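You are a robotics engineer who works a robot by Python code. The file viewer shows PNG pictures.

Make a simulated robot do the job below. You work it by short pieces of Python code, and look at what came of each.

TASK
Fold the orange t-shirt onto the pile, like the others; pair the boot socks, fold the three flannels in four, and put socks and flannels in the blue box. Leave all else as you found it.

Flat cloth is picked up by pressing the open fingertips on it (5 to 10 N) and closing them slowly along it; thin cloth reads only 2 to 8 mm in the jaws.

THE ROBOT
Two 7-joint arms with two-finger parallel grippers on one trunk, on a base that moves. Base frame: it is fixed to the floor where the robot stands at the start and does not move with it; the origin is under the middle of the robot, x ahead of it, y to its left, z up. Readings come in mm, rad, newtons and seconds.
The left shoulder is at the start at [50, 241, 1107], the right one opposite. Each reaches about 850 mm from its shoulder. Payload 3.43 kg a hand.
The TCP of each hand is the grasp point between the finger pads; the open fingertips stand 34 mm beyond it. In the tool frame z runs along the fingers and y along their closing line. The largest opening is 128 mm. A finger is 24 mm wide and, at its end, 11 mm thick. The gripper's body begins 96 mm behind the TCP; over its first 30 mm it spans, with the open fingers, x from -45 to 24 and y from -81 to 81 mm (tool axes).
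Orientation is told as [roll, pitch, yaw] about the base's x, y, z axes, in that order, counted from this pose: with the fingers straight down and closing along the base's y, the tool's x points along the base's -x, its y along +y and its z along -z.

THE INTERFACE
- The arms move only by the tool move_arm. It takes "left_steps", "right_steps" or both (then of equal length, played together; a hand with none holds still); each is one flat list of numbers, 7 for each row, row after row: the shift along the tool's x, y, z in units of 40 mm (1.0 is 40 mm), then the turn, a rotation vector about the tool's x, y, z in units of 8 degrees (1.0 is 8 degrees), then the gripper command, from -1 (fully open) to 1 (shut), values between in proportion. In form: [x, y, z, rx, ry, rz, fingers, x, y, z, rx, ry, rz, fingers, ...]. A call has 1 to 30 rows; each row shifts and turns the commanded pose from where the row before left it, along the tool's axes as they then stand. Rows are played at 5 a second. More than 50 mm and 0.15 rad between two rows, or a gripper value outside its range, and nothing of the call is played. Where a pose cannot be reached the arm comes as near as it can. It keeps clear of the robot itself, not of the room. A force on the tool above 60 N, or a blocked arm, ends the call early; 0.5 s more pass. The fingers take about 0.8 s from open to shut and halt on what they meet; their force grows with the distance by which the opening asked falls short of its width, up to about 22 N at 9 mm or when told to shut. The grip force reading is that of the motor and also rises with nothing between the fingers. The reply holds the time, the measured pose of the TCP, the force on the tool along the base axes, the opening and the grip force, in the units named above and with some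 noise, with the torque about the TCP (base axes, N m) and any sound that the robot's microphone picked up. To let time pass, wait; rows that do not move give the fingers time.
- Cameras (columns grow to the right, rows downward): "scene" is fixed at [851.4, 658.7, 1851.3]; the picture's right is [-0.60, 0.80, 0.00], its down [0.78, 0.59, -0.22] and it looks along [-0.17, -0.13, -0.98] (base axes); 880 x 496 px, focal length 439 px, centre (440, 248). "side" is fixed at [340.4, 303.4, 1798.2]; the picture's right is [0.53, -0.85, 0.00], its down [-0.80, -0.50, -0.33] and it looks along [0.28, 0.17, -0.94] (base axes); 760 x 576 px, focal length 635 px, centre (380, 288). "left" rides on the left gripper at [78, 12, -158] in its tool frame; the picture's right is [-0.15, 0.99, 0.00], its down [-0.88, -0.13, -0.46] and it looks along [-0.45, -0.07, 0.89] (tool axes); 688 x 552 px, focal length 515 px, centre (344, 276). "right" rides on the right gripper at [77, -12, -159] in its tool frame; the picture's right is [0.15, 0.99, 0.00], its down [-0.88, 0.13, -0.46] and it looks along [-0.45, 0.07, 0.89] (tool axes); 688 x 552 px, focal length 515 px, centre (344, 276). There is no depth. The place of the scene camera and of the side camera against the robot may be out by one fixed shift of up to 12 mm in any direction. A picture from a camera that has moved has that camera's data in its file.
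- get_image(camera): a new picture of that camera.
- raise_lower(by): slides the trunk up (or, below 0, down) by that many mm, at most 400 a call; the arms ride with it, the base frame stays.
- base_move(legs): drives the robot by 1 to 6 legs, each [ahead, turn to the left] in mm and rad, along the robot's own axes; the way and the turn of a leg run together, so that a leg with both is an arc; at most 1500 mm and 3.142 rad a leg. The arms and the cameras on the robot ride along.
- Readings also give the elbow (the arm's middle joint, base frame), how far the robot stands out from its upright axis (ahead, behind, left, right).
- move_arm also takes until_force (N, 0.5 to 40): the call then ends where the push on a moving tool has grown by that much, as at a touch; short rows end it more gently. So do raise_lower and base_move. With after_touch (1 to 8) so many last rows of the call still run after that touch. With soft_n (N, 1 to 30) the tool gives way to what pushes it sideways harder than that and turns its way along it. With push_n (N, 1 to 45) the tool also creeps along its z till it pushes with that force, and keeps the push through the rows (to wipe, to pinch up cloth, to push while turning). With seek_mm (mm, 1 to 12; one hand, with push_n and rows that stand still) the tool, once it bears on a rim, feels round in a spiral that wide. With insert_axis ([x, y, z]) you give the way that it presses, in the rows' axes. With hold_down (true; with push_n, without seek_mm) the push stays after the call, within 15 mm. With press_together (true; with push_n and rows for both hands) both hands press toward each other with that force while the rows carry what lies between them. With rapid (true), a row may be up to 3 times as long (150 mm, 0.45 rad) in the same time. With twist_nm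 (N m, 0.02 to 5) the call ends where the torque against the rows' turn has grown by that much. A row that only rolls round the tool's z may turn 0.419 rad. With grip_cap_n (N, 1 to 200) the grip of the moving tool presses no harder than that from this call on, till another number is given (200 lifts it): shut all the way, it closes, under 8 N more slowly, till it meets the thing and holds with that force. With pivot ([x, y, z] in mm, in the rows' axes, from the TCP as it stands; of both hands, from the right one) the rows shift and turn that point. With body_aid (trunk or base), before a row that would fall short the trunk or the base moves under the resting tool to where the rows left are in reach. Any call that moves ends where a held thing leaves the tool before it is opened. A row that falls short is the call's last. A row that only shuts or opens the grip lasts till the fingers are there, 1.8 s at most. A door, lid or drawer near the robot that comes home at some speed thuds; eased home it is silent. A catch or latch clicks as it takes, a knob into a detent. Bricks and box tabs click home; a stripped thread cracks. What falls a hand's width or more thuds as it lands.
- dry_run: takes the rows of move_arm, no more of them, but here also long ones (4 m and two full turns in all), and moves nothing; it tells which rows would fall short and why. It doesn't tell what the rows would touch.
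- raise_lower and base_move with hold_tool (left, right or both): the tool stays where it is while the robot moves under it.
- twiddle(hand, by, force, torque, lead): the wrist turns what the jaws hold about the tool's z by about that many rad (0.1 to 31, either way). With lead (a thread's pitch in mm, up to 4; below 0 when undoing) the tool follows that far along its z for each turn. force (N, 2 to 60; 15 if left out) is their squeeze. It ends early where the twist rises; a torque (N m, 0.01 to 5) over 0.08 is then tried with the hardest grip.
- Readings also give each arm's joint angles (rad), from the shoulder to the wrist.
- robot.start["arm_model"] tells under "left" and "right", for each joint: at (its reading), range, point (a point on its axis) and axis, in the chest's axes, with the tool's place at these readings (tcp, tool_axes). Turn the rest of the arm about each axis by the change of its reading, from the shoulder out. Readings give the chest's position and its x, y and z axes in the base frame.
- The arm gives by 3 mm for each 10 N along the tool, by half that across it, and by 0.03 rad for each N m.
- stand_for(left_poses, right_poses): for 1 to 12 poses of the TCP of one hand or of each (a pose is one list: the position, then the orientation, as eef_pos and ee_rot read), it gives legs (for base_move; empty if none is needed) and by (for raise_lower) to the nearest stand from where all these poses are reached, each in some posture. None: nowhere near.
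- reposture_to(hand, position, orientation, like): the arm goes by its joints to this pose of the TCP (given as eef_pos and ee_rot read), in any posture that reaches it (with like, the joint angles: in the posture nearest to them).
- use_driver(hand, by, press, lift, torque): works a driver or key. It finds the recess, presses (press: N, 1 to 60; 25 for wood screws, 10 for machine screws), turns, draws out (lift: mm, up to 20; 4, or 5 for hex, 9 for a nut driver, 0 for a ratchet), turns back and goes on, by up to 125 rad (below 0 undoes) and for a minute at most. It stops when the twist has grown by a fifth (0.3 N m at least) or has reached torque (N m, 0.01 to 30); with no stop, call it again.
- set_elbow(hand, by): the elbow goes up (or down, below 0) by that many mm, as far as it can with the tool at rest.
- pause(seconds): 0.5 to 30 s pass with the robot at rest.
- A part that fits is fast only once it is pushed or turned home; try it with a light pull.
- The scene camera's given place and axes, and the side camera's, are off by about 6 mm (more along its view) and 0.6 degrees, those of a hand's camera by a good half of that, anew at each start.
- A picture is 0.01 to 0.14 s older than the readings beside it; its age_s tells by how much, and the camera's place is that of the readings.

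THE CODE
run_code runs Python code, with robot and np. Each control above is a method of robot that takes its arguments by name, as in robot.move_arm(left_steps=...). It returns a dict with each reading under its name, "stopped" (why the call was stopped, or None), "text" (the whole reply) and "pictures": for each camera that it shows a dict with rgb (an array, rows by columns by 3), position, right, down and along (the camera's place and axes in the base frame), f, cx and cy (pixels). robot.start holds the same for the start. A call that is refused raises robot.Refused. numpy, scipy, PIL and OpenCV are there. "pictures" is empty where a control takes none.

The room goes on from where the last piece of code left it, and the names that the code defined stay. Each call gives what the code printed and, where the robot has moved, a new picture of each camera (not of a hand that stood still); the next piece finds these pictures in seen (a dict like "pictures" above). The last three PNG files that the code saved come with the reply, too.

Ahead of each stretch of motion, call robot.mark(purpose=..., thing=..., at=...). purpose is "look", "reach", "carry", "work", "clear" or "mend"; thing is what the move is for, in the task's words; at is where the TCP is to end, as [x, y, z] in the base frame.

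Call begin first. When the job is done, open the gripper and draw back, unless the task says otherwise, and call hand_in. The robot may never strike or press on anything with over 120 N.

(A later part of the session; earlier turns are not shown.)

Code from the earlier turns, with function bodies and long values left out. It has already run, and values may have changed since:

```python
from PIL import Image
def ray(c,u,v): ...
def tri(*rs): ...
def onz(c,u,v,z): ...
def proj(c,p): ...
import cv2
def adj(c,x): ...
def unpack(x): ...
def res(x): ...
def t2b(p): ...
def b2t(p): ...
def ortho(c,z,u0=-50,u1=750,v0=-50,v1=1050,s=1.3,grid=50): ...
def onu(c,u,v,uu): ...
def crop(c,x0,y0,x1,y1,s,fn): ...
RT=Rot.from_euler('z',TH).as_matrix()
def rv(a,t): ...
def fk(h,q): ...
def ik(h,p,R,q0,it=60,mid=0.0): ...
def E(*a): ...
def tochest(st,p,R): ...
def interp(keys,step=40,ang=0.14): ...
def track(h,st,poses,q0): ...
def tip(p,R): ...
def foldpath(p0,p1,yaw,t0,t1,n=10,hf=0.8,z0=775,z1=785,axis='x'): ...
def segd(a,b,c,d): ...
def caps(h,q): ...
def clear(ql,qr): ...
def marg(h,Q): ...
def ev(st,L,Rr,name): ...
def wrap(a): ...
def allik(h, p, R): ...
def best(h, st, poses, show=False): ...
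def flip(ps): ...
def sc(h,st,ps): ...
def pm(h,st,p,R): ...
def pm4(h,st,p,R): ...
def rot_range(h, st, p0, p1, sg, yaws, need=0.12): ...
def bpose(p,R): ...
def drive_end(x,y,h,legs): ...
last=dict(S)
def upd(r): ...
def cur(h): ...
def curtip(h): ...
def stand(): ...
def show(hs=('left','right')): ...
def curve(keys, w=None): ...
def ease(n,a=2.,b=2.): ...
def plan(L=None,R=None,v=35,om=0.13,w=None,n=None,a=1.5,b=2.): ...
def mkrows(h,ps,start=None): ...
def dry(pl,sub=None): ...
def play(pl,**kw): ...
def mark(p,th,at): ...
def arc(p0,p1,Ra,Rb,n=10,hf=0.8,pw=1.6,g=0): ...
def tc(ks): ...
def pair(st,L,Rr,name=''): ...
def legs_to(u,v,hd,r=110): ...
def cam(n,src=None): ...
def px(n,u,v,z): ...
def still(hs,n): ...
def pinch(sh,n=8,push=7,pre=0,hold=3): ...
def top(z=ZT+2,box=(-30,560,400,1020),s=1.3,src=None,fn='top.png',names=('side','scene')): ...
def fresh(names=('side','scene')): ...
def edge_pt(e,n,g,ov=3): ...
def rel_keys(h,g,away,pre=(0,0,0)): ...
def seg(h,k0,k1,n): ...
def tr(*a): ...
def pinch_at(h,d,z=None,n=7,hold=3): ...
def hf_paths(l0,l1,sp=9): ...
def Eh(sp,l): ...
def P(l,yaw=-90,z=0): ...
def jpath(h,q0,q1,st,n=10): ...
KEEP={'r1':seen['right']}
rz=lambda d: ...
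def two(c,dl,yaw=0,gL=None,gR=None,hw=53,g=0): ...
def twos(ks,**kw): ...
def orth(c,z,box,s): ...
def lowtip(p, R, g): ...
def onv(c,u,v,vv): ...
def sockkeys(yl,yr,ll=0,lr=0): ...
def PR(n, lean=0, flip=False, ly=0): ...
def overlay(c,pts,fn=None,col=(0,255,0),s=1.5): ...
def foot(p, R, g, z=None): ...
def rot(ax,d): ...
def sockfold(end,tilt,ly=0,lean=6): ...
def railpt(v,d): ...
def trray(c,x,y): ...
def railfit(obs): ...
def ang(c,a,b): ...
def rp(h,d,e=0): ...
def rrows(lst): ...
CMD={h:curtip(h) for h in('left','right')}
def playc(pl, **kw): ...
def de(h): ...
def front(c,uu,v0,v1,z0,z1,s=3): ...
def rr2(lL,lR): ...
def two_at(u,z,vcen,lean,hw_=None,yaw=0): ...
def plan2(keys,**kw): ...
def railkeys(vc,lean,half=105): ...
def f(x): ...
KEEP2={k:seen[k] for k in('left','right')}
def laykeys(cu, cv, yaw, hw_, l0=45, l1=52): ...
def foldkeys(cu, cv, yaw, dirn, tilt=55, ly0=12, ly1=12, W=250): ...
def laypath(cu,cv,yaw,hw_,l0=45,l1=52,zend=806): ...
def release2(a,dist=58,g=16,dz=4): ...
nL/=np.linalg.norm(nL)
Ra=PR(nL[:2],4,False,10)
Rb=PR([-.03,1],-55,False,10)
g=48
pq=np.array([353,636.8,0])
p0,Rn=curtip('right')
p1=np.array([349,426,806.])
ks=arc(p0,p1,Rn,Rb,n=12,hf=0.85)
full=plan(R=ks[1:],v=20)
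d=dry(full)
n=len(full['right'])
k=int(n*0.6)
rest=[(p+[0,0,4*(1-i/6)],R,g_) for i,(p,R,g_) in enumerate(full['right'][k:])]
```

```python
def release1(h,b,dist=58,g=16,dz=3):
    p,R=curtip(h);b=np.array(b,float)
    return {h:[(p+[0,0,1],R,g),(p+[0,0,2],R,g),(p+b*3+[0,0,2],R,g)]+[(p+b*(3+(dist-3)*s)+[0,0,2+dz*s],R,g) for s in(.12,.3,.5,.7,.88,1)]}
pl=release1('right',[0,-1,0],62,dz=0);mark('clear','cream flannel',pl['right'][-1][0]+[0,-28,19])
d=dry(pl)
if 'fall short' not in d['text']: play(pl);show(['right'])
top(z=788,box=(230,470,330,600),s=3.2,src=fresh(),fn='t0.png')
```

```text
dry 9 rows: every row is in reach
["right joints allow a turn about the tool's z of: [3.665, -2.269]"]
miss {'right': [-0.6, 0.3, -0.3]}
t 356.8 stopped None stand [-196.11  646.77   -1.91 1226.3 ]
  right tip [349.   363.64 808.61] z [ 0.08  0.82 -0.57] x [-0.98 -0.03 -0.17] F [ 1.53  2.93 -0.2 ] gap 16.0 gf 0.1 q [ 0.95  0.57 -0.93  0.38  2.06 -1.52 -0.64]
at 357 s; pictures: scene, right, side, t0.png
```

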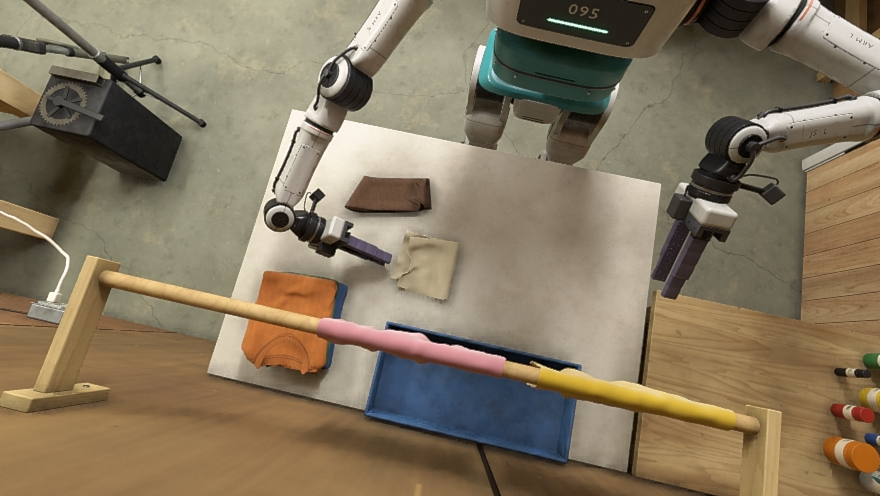

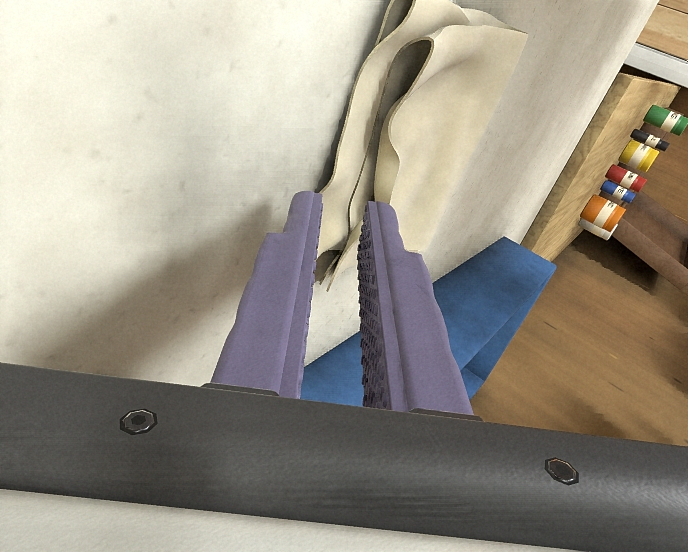

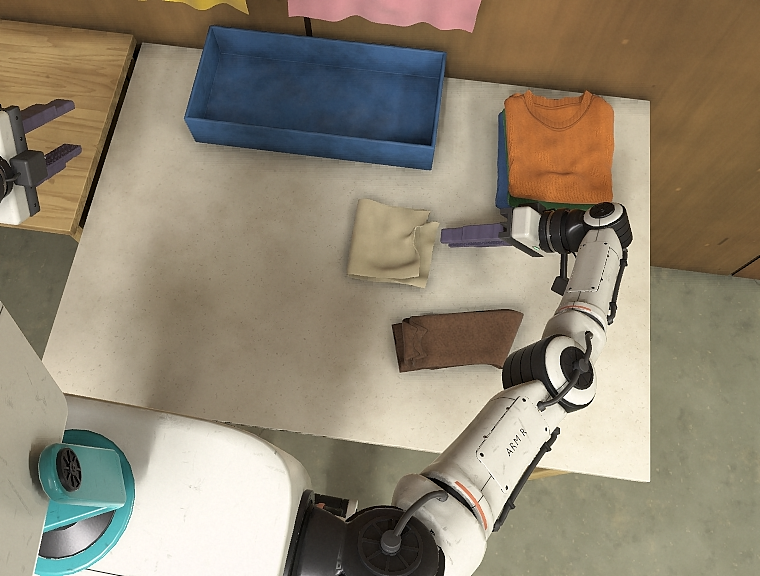

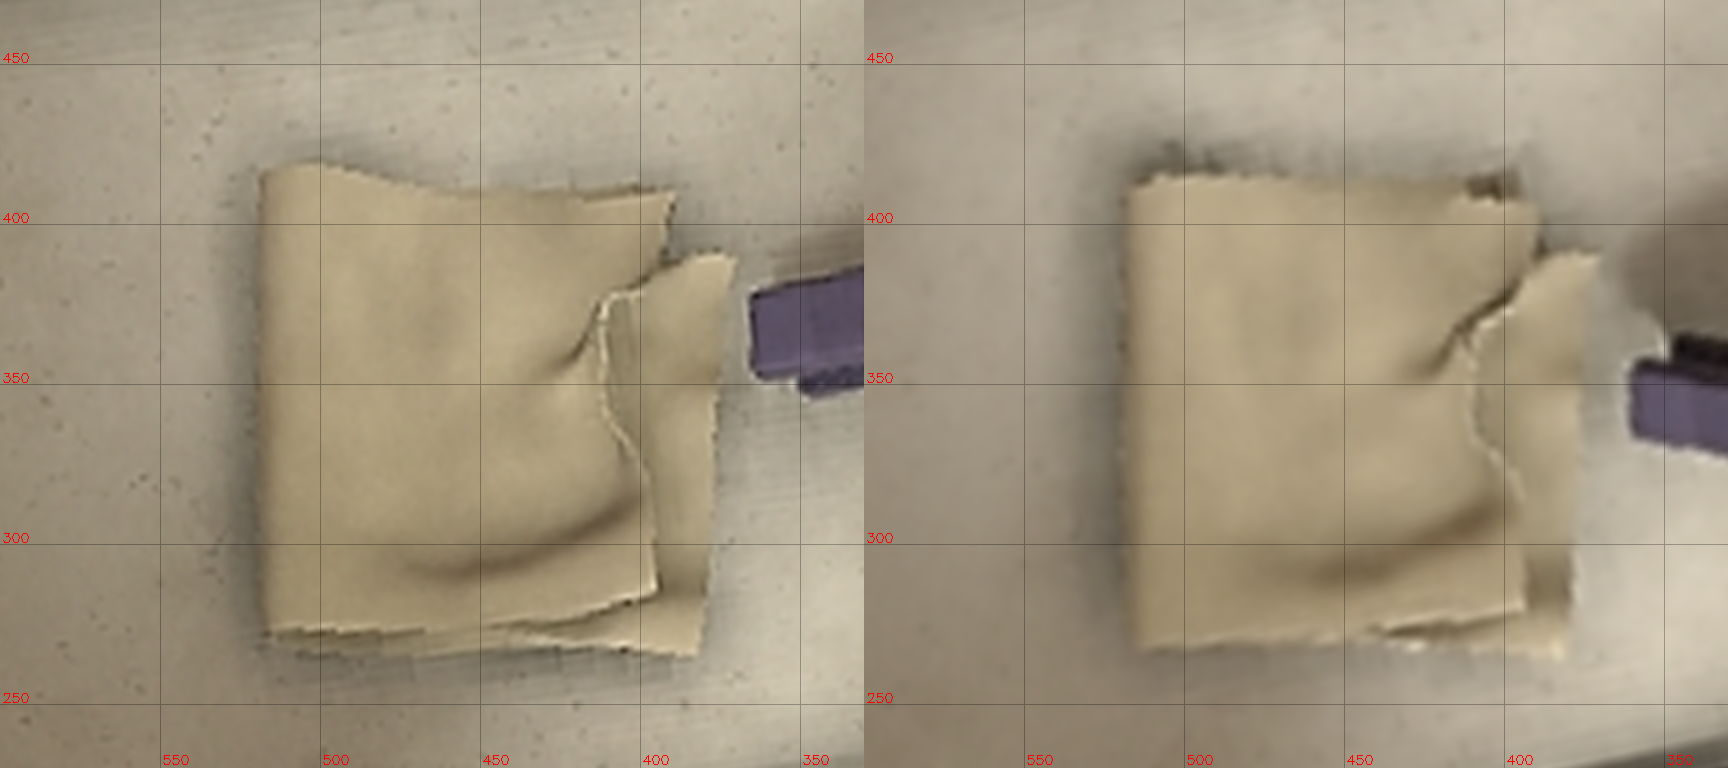

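```python
S1=fresh(('left','side','scene'))
ims=[front(cam('side',S1),518,340,960,1085,1145,s=2.9),front(S1['left'],518,340,960,1085,1145,s=2.9),front(KEEP['r1'],518,340,960,1085,1145,s=2.9),front(KEEP['r3'],518,340,960,1085,1145,s=2.9),front(KEEP['r2'],518,340,960,1085,1145,s=2.9),front(KEEP2['left'],518,340,960,1085,1145,s=2.9)]
Image.fromarray(np.vstack(ims)).save('a.png')
Image.fromarray(np.vstack([ortho(cam('scene',S1),z,470,600,340,980,s=2.8) for z in(1240,1115)])).save('b.png')
```

```text
at 357 s; pictures: a.png, b.png
```

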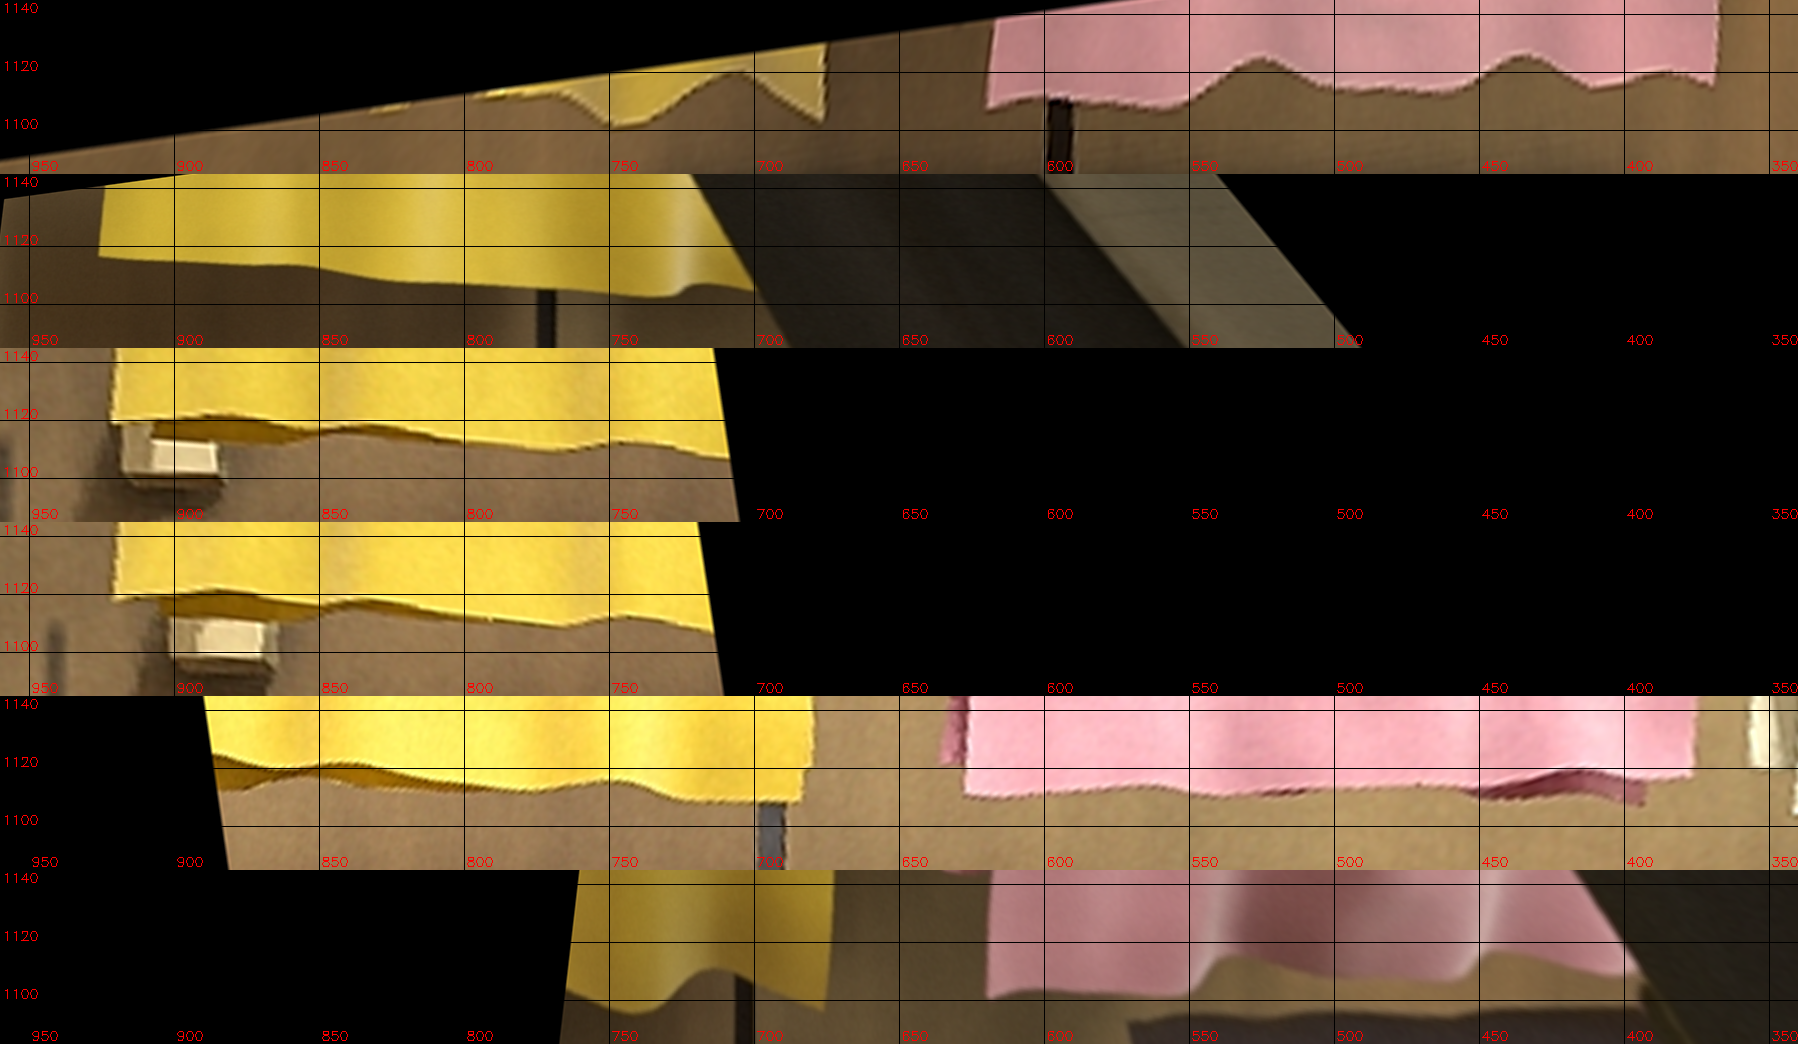

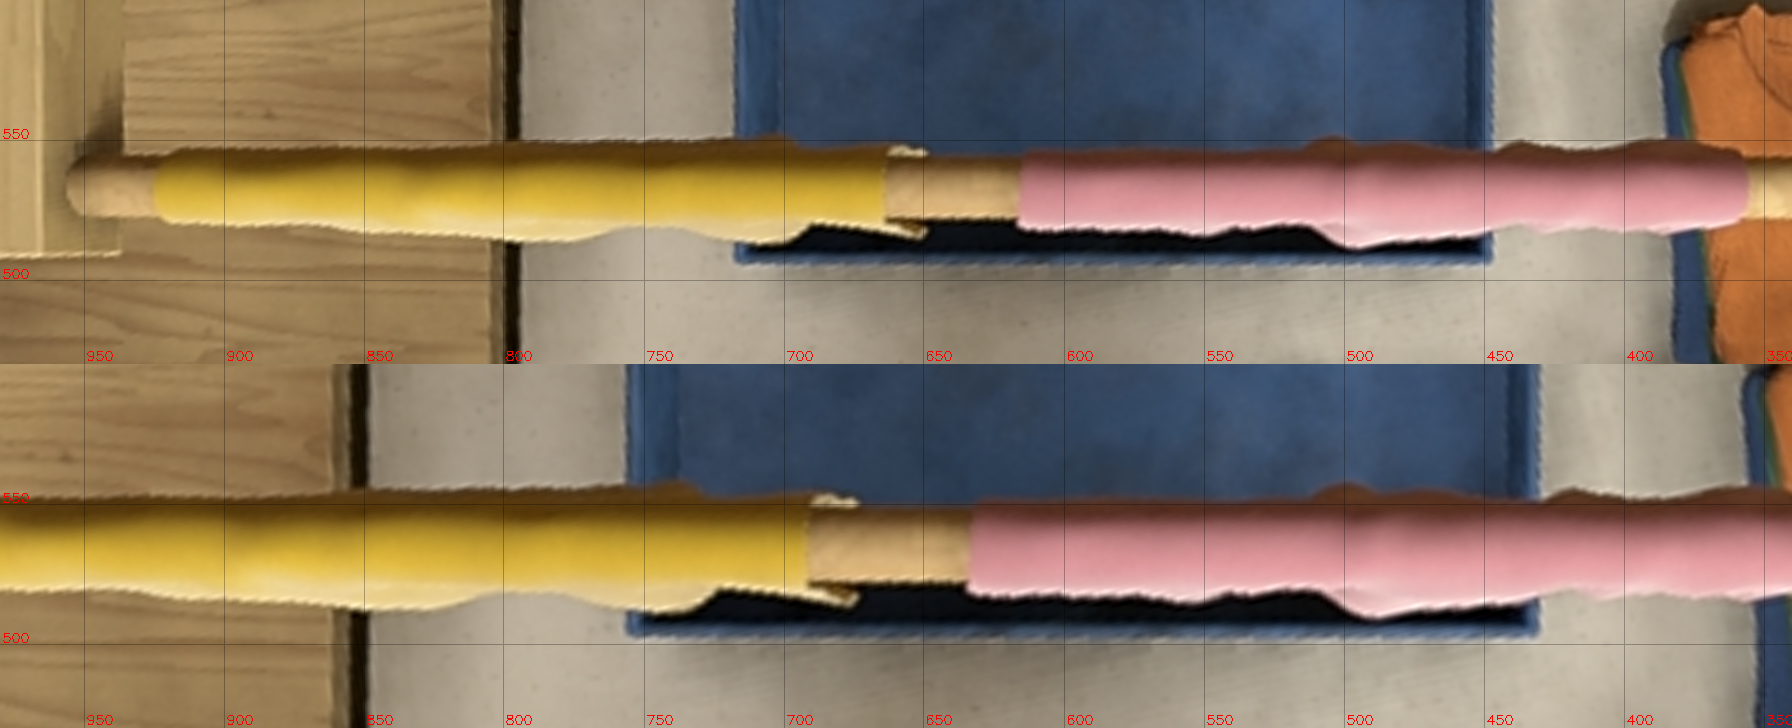

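```python
RG_={}
def setup(vl,vr,ll,lr,axis=(531.3,1237.3)):
    for h,v,l,yaw in(('left',vl,ll,-90),('right',vr,lr,90)):
        R=P(l,yaw);a=np.radians(l)
        RG_[h]=dict(c=np.array([axis[0],v,axis[1]]),R=R,z=R[:,2].copy(),y=np.array([np.cos(a),0,np.sin(a)]),l=l)
def rp(h,d,e=0): G=RG_[h];return G['c']+G['z']*d+G['y']*e
def rrows(lst): return {h:[(rp(h,d,e),RG_[h]['R'],g) for d,e,g in lst] for h in RG_}
def de(h):
    G=RG_[h];q=curtip(h)[0]-G['c'];F=RT.T@np.array(last[h+'_force']);return f"{h} d {q@G['z']:.1f} e {q@G['y']:.1f} dv {q[1]:.1f} gap {last[h+'_finger_gap']} gf {last[h+'_gripper_force']} Fd {F@G['z']:.1f} Fe {F@G['y']:.1f}"
setup(900.5,694.5,35,58)
for h in RG_: print(h,sc(h,stand(),[tip(rp(h,d),RG_[h]['R']) for d in(-80,-50,-20,14)]))
pr_,Rr_=curtip('right');pl_,Rl_=curtip('left')
pl=plan(L=[(np.array([420,900,1220.]),P(42,-90),50),(rp('left',-78)+[-8,0,-4],RG_['left']['R'],52),(rp('left',-50),RG_['left']['R'],52)],
        R=[(pr_+[-5,15,55],PR([0,1],-48,False,14),22),(np.array([350,530,1040.]),P(45,55),45),(rp('right',-85)+[0,-12,-12],RG_['right']['R'],52),(rp('right',-50),RG_['right']['R'],52)],v=45,om=.145)
d=dry(pl)
QL,eL=track('left',stand(),tc(pl['left']),last['left_joint angles']);QR,eR=track('right',stand(),tc(pl['right']),last['right_joint angles'])
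cl=[round(clear(a,b)) for a,b in zip(QL,QR)];print(cl,eL.max(0),eR.max(0))
mark('reach','yellow flannel',rp('left',-20))
if 'fall short' not in d['text'] and min(cl)>30:
    play(pl);show()
```

```text
left [0.61, 0.61, 0.61, 0.61]
right [0.26, 0.26, 0.26, 0.26]
dry 23 rows: every row is in reach
[372, 372, 372, 372, 372, 372, 372, 372, 359, 341, 326, 315, 299, 283, 264, 242, 220, 198, 177, 158, 142, 130, 126] [0.13 0.  ] [0.02 0.  ]
["left joints allow a turn about the tool's z of: [1.92, -4.014]", "right joints allow a turn about the tool's z of: [3.84, -2.618]"]
miss {'left': [-0.0, -0.4, -0.6], 'right': [0.7, 0.4, -1.1]}
t 361.9 stopped None stand [-196.11  646.77   -1.91 1229.3 ]
  left tip [ 502.59  900.1  1277.67] z [ 0.57 -0.   -0.82] x [-0.  1. -0.] F [ 2.14 -0.85  0.8 ] gap 52.4 gf 0.0 q [ 2.01  0.55 -1.43  1.01  1.41 -1.55 -1.08]
  right tip [ 489.56  694.86 1262.73] z [ 0.85 -0.   -0.53] x [-0. -1.  0.] F [2.67 1.32 0.  ] gap 50.5 gf 0.1 q [ 1.85 -0.06 -1.36  1.15  0.82 -1.45 -0.43]
at 362 s; pictures: scene, right, left, side
```

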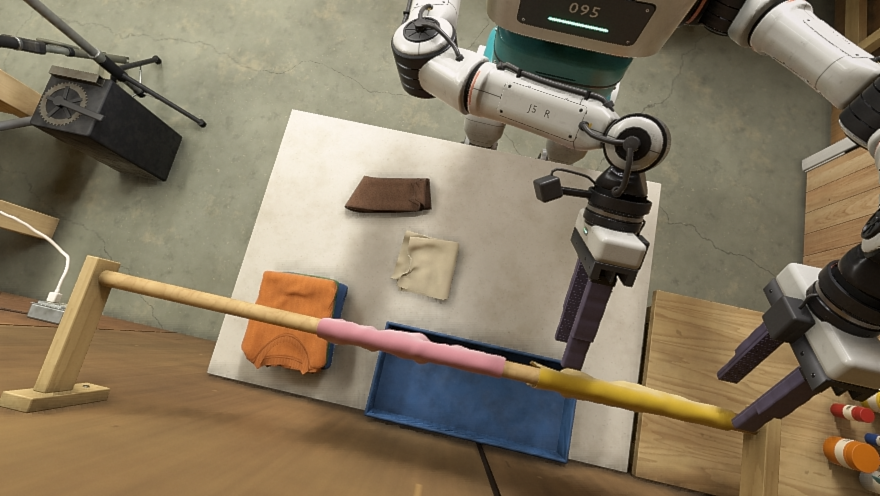

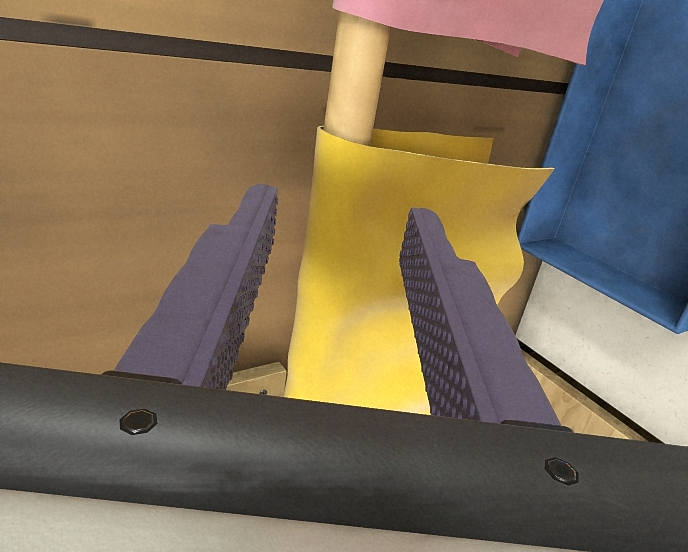

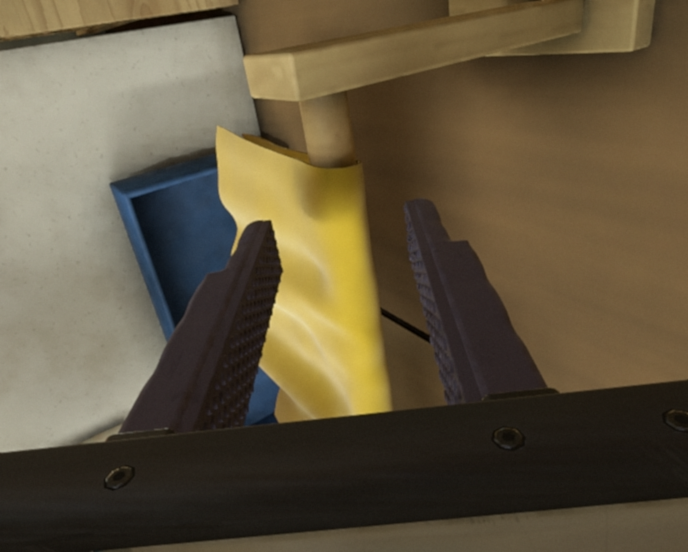

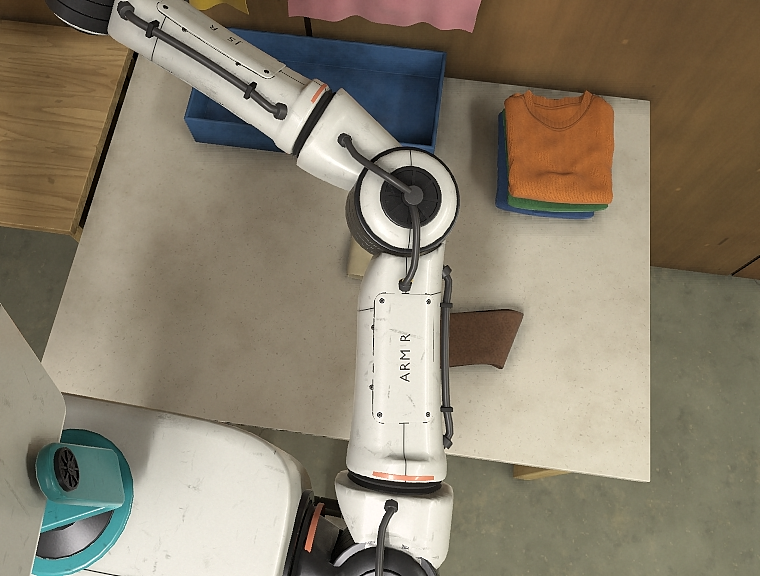

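```python
Lc,Rc_=seen['left'],seen['right']
def edges(c,y,x0,x1):
    im=cv2.GaussianBlur(c['rgb'].astype(np.float32),(0,0),1.0)[y-2:y+3,x0:x1].mean(0);gr=np.linalg.norm(np.gradient(im,axis=0),axis=1)
    m=(x1-x0)//2;return x0+gr[:m].argmax()+.5,x0+m+gr[m:].argmax()+.5
def lat(h,c,x,y):
    G=RG_[h];o,d=trray(c,x,y);t=((G['c']-o)@G['z'])/(d@G['z']);q=o+d*t-G['c'];return round(float(q@G['y']),1),round(float(q[1]),1)
for y in(110,125,140): a,b=edges(Lc,y,290,365);print('L',y,a,b,lat('left',Lc,a,y),lat('left',Lc,b,y))
for y in(40,95,115): a,b=edges(Rc_,y,315,400);print('R',y,a,b,lat('right',Rc_,a,y),lat('right',Rc_,b,y))
print('fold ends',onu(Lc,335,168,524).round(),onu(Rc_,345,140,519).round())
crop(Lc,200,50,400,200,4.5,'a.png')
```

```text
L 110 299.5 346.5 (-14.5, 41.2) (6.5, 38.1)
L 125 302.5 348.5 (-14.3, 34.4) (6.5, 31.4)
L 140 305.5 349.5 (-14.2, 27.5) (6.0, 24.6)
R 40 336.5 388.5 (12.1, -65.7) (-9.9, -69.0)
R 95 328.5 378.5 (12.4, -43.1) (-9.7, -46.3)
R 115 325.5 375.5 (12.6, -34.3) (-9.9, -37.6)
fold ends [ 524.  916. 1244.] [ 519.  667. 1248.]
at 362 s; pictures: a.png
```

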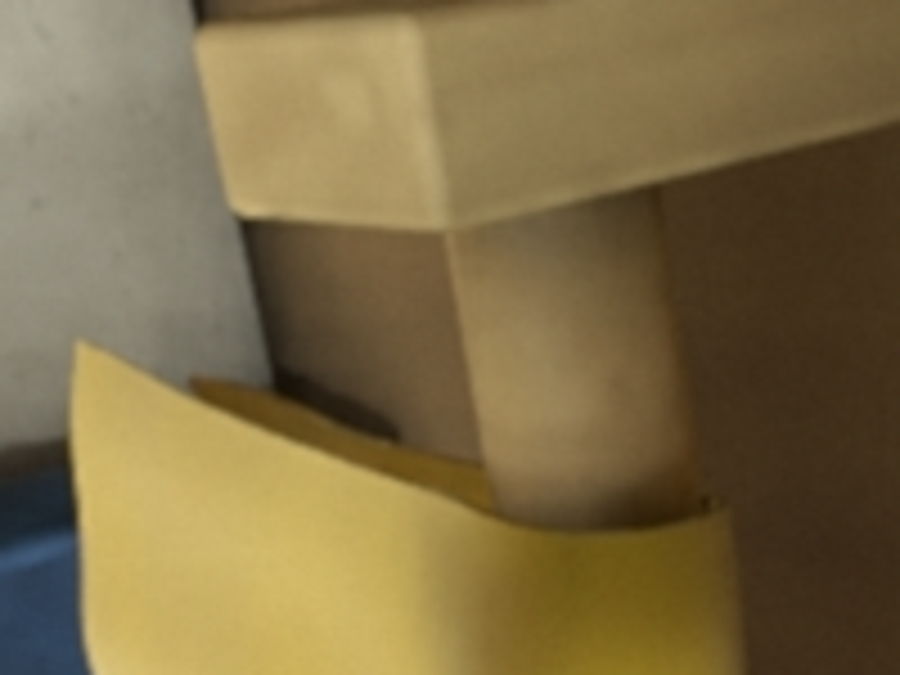

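```python
RG_['left']['c']+=RG_['left']['y']*-1.4+[0,-8.5,0];RG_['right']['c']+=RG_['right']['y']*0.6+[0,-2.5,0]
def railgrip(name):
    global CMD
    CMD={h:curtip(h) for h in RG_}
    mark('reach',name,rp('left',-46))
    playc(rrows([(-40,0,52),(-22,0,52),(-5,0,50),(7,0,46),(12,0,38),(12,0,28),(12,0,0),(12,0,0),(12,0,0)]),grip_cap_n=12)
    print(de('left'));print(de('right'))
    for _ in range(2):
        if max(last['left_finger_gap'],last['right_finger_gap'])>25.5:
            playc(rrows([(12,0,0)]*1));print(de('left'));print(de('right'))
    if max(last['left_finger_gap'],last['right_finger_gap'])>26.5: return False
    for h,G in RG_.items(): G['c']=G['c']+G['y']*((curtip(h)[0]-G['c'])@G['y'])
    r=playc(rrows([(d_,0,0) for d_ in(9,5,1,-2,-5,-7.5,-9.5,-11,-12,-12.5,-12.5,-12.5)]))
    print(de('left'));print(de('right'))
    return not r['stopped']
ok=railgrip('yellow flannel');print(ok)
```

```text
left d 12.1 e -0.6 dv 0.4 gap 23.9 gf 11.6 Fd -0.2 Fe -0.0
right d 11.7 e -0.2 dv 0.2 gap 24.1 gf 11.0 Fd 1.7 Fe 0.8
left d -17.5 e 0.2 dv -0.0 gap 4.2 gf 10.8 Fd -1.6 Fe 0.3
right d -17.4 e 0.2 dv 0.9 gap 3.2 gf 6.8 Fd -1.3 Fe -0.6
True
at 368 s; pictures: scene, right, left, side
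```

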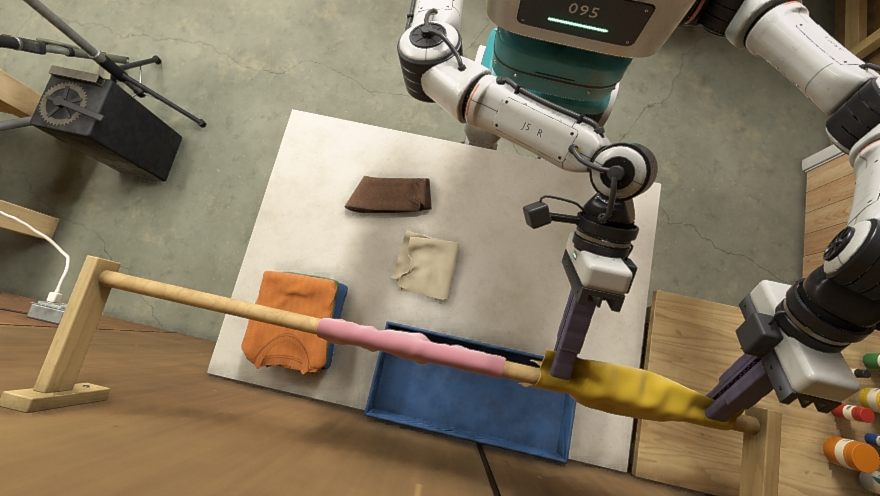

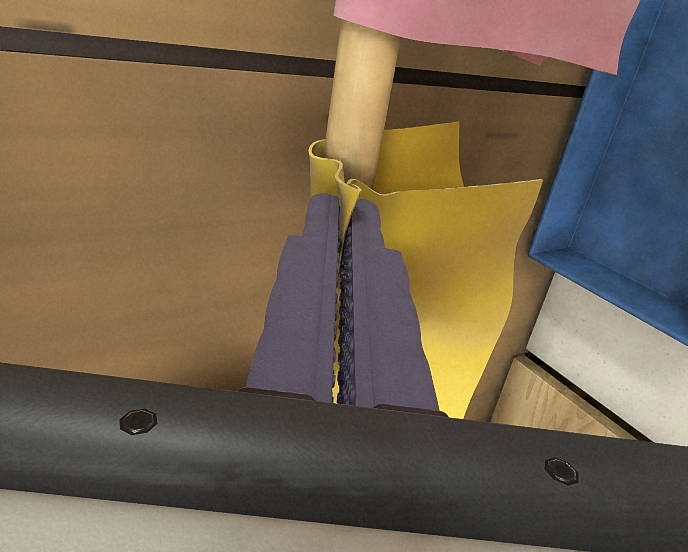

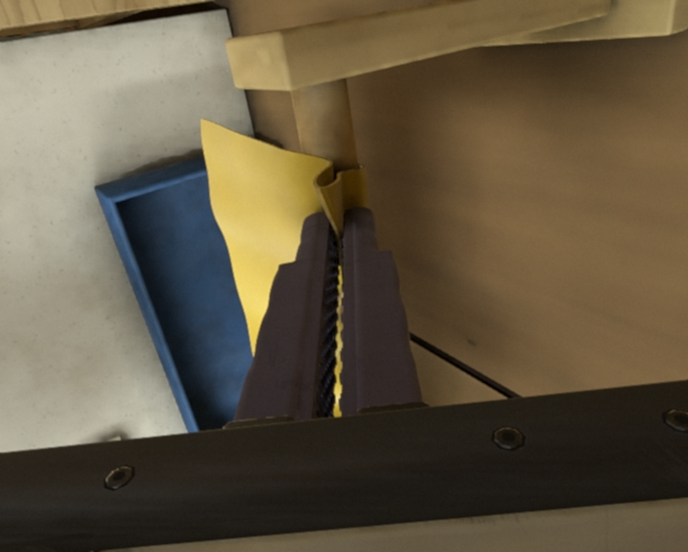

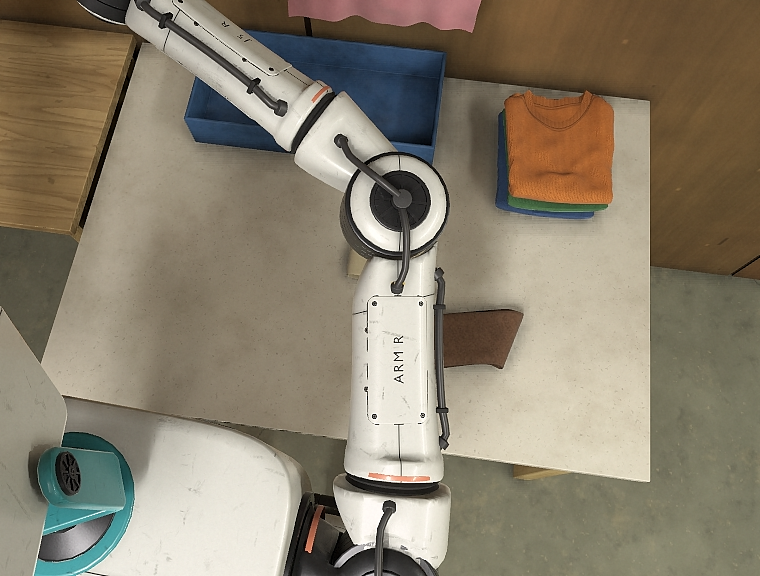

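```python
def liftlay(name,cu,cv,yaw):
    vm=(RG_['left']['c'][1]+RG_['right']['c'][1])/2;hw_=(RG_['left']['c'][1]-RG_['right']['c'][1])/2
    playc(rrows([(-15,0,0),(-18,0,0)]),grip_cap_n=200);print(de('left'));print(de('right'))
    if max(last['left_finger_gap'],last['right_finger_gap'])>8 or min(last['left_finger_gap'],last['right_finger_gap'])<1: return
    ks=laypath(cu,cv,yaw,hw_)
    k0=[(np.array([488,vm+sg*hw_,1285.]),P((RG_[h]['l']+47)/2,y),0) for h,sg,y in(('left',1,-90),('right',-1,90))]
    ks=[k0,two_at(425,1285,vm+(cv-vm)*.15,47,hw_),two_at(395,1180,vm+(cv-vm)*.55,46,hw_,yaw*.5)]+ks
    mark('carry',name,ks[-1][0][0]+[-27,0,21])
    pl=plan2(ks,v=38,w=[70,85,115,160,85,75,95,90]);d=dry(pl)
    if 'fall short' not in d['text']: play(pl);show()
    return pl
pl=liftlay('yellow flannel',315,695,4)
top(z=785,box=(200,470,520,880),s=2.4,src=fresh(),fn='t0.png')
```

```text
left d -21.0 e 0.3 dv 0.0 gap 2.8 gf 22.4 Fd -1.9 Fe -0.5
right d -18.6 e 0.6 dv 0.2 gap 2.7 gf 21.9 Fd 3.8 Fe 0.2
dry 29 rows: every row is in reach
["left joints allow a turn about the tool's z of: [3.84, -3.84]", "right joints allow a turn about the tool's z of: [3.665, -4.014]"]
miss {'left': [1.0, 1.4, -2.6], 'right': [0.3, 1.5, -0.9]}
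t 376.0 stopped None stand [-196.11  646.77   -1.91 1226.4 ]
  left tip [271.17 793.51 803.42] z [ 0.78  0.06 -0.62] x [-0.07  1.    0.  ] F [ 2.    0.31 -1.  ] gap 2.4 gf 21.9 q [ 1.08  0.64 -2.05  2.1  -0.07 -1.52  0.46]
  right tip [284.4  594.1  805.13] z [ 0.78  0.06 -0.62] x [ 0.07 -1.   -0.  ] F [ 4.01  1.6  -0.8 ] gap 2.7 gf 22.1 q [ 0.99  0.41 -1.88  1.93 -0.06 -1.43  0.23]
at 376 s; pictures: scene, right, left, side, t0.png
```

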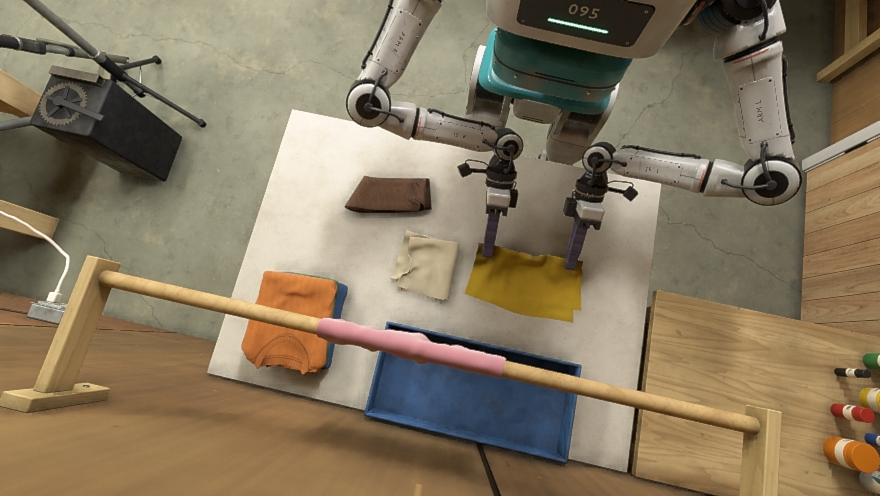

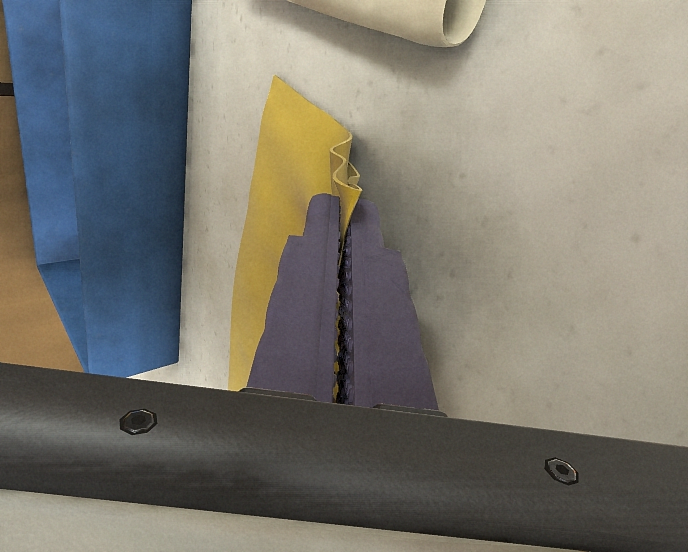

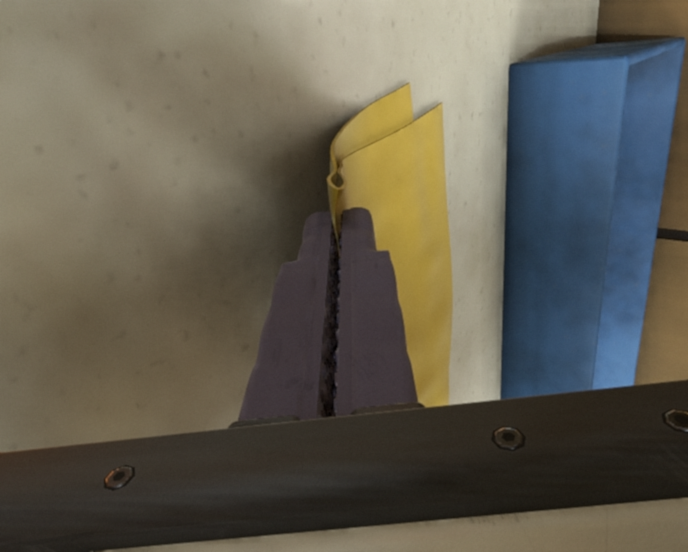

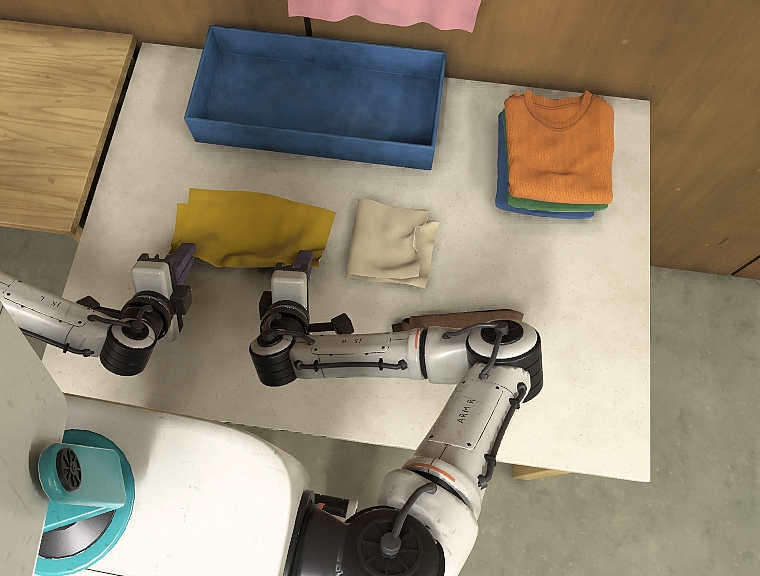

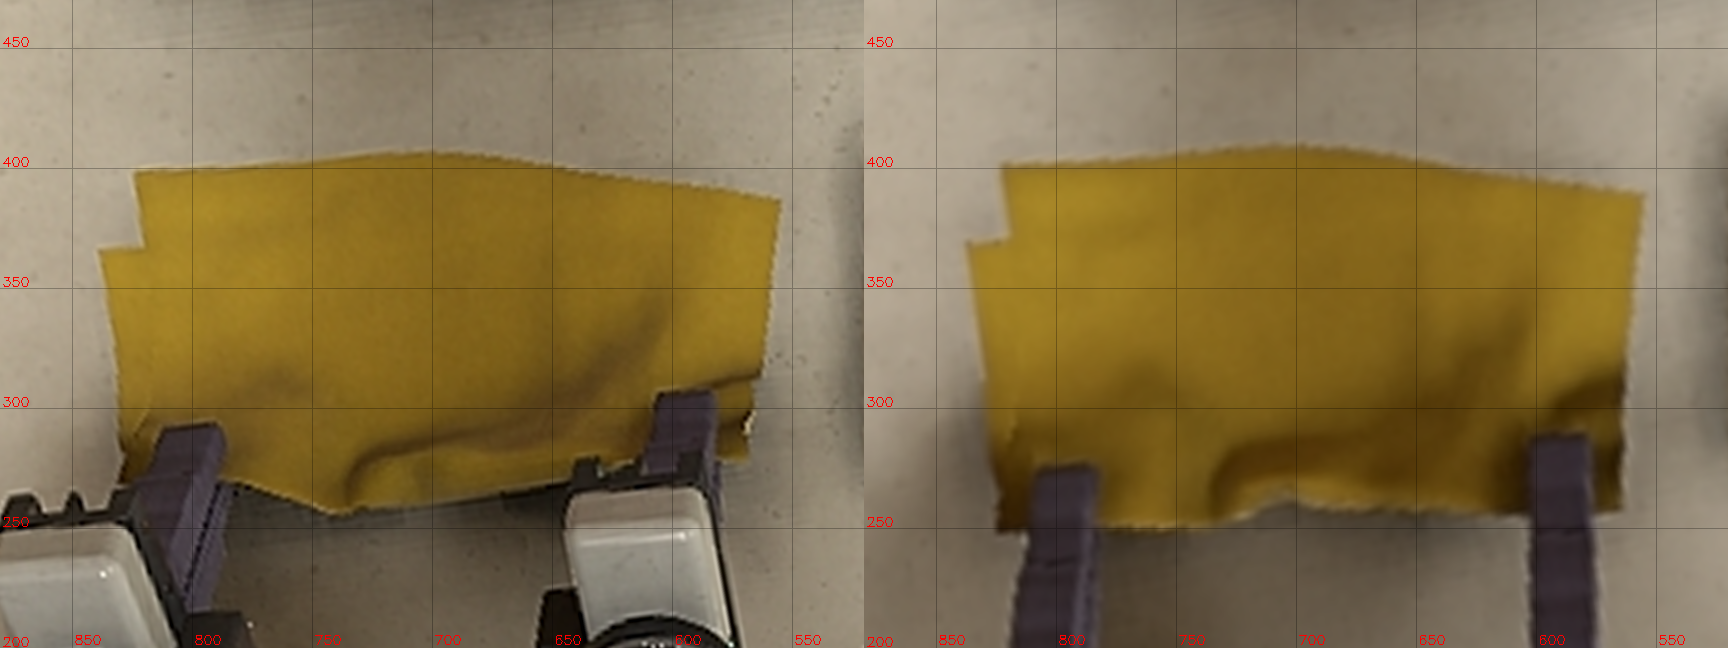

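```python
a_=rz(4)@np.array([1.,0,0])
pl=release2(a_,55,dz=6);mark('clear','yellow flannel',pl['left'][-1][0]+[-27,0,21])
d=dry(pl)
if 'fall short' not in d['text']: play(pl);show()
top(z=783,box=(200,470,520,880),s=2.4,src=fresh(),fn='t0.png')
```

```text
dry 8 rows: every row is in reach
["left joints allow a turn about the tool's z of: [4.014, -3.491]", "right joints allow a turn about the tool's z of: [3.491, -4.014]"]
miss {'left': [0.1, -0.3, 0.2], 'right': [-0.4, -0.1, -0.2]}
t 378.5 stopped None stand [-196.11  646.77   -1.91 1226.5 ]
  left tip [216.41 789.41 809.58] z [ 0.79  0.06 -0.62] x [-0.07  1.    0.  ] F [ 2.47  0.87 -1.  ] gap 16.4 gf 0.2 q [ 1.01  0.61 -2.1   2.22 -0.16 -1.7   0.49]
  right tip [229.15 590.15 810.93] z [ 0.78  0.06 -0.62] x [ 0.07 -1.   -0.  ] F [ 2.82  1.15 -1.1 ] gap 15.5 gf 0.1 q [ 0.94  0.42 -1.94  2.08 -0.14 -1.59  0.26]
at 378 s; pictures: scene, right, left, side, t0.png
```

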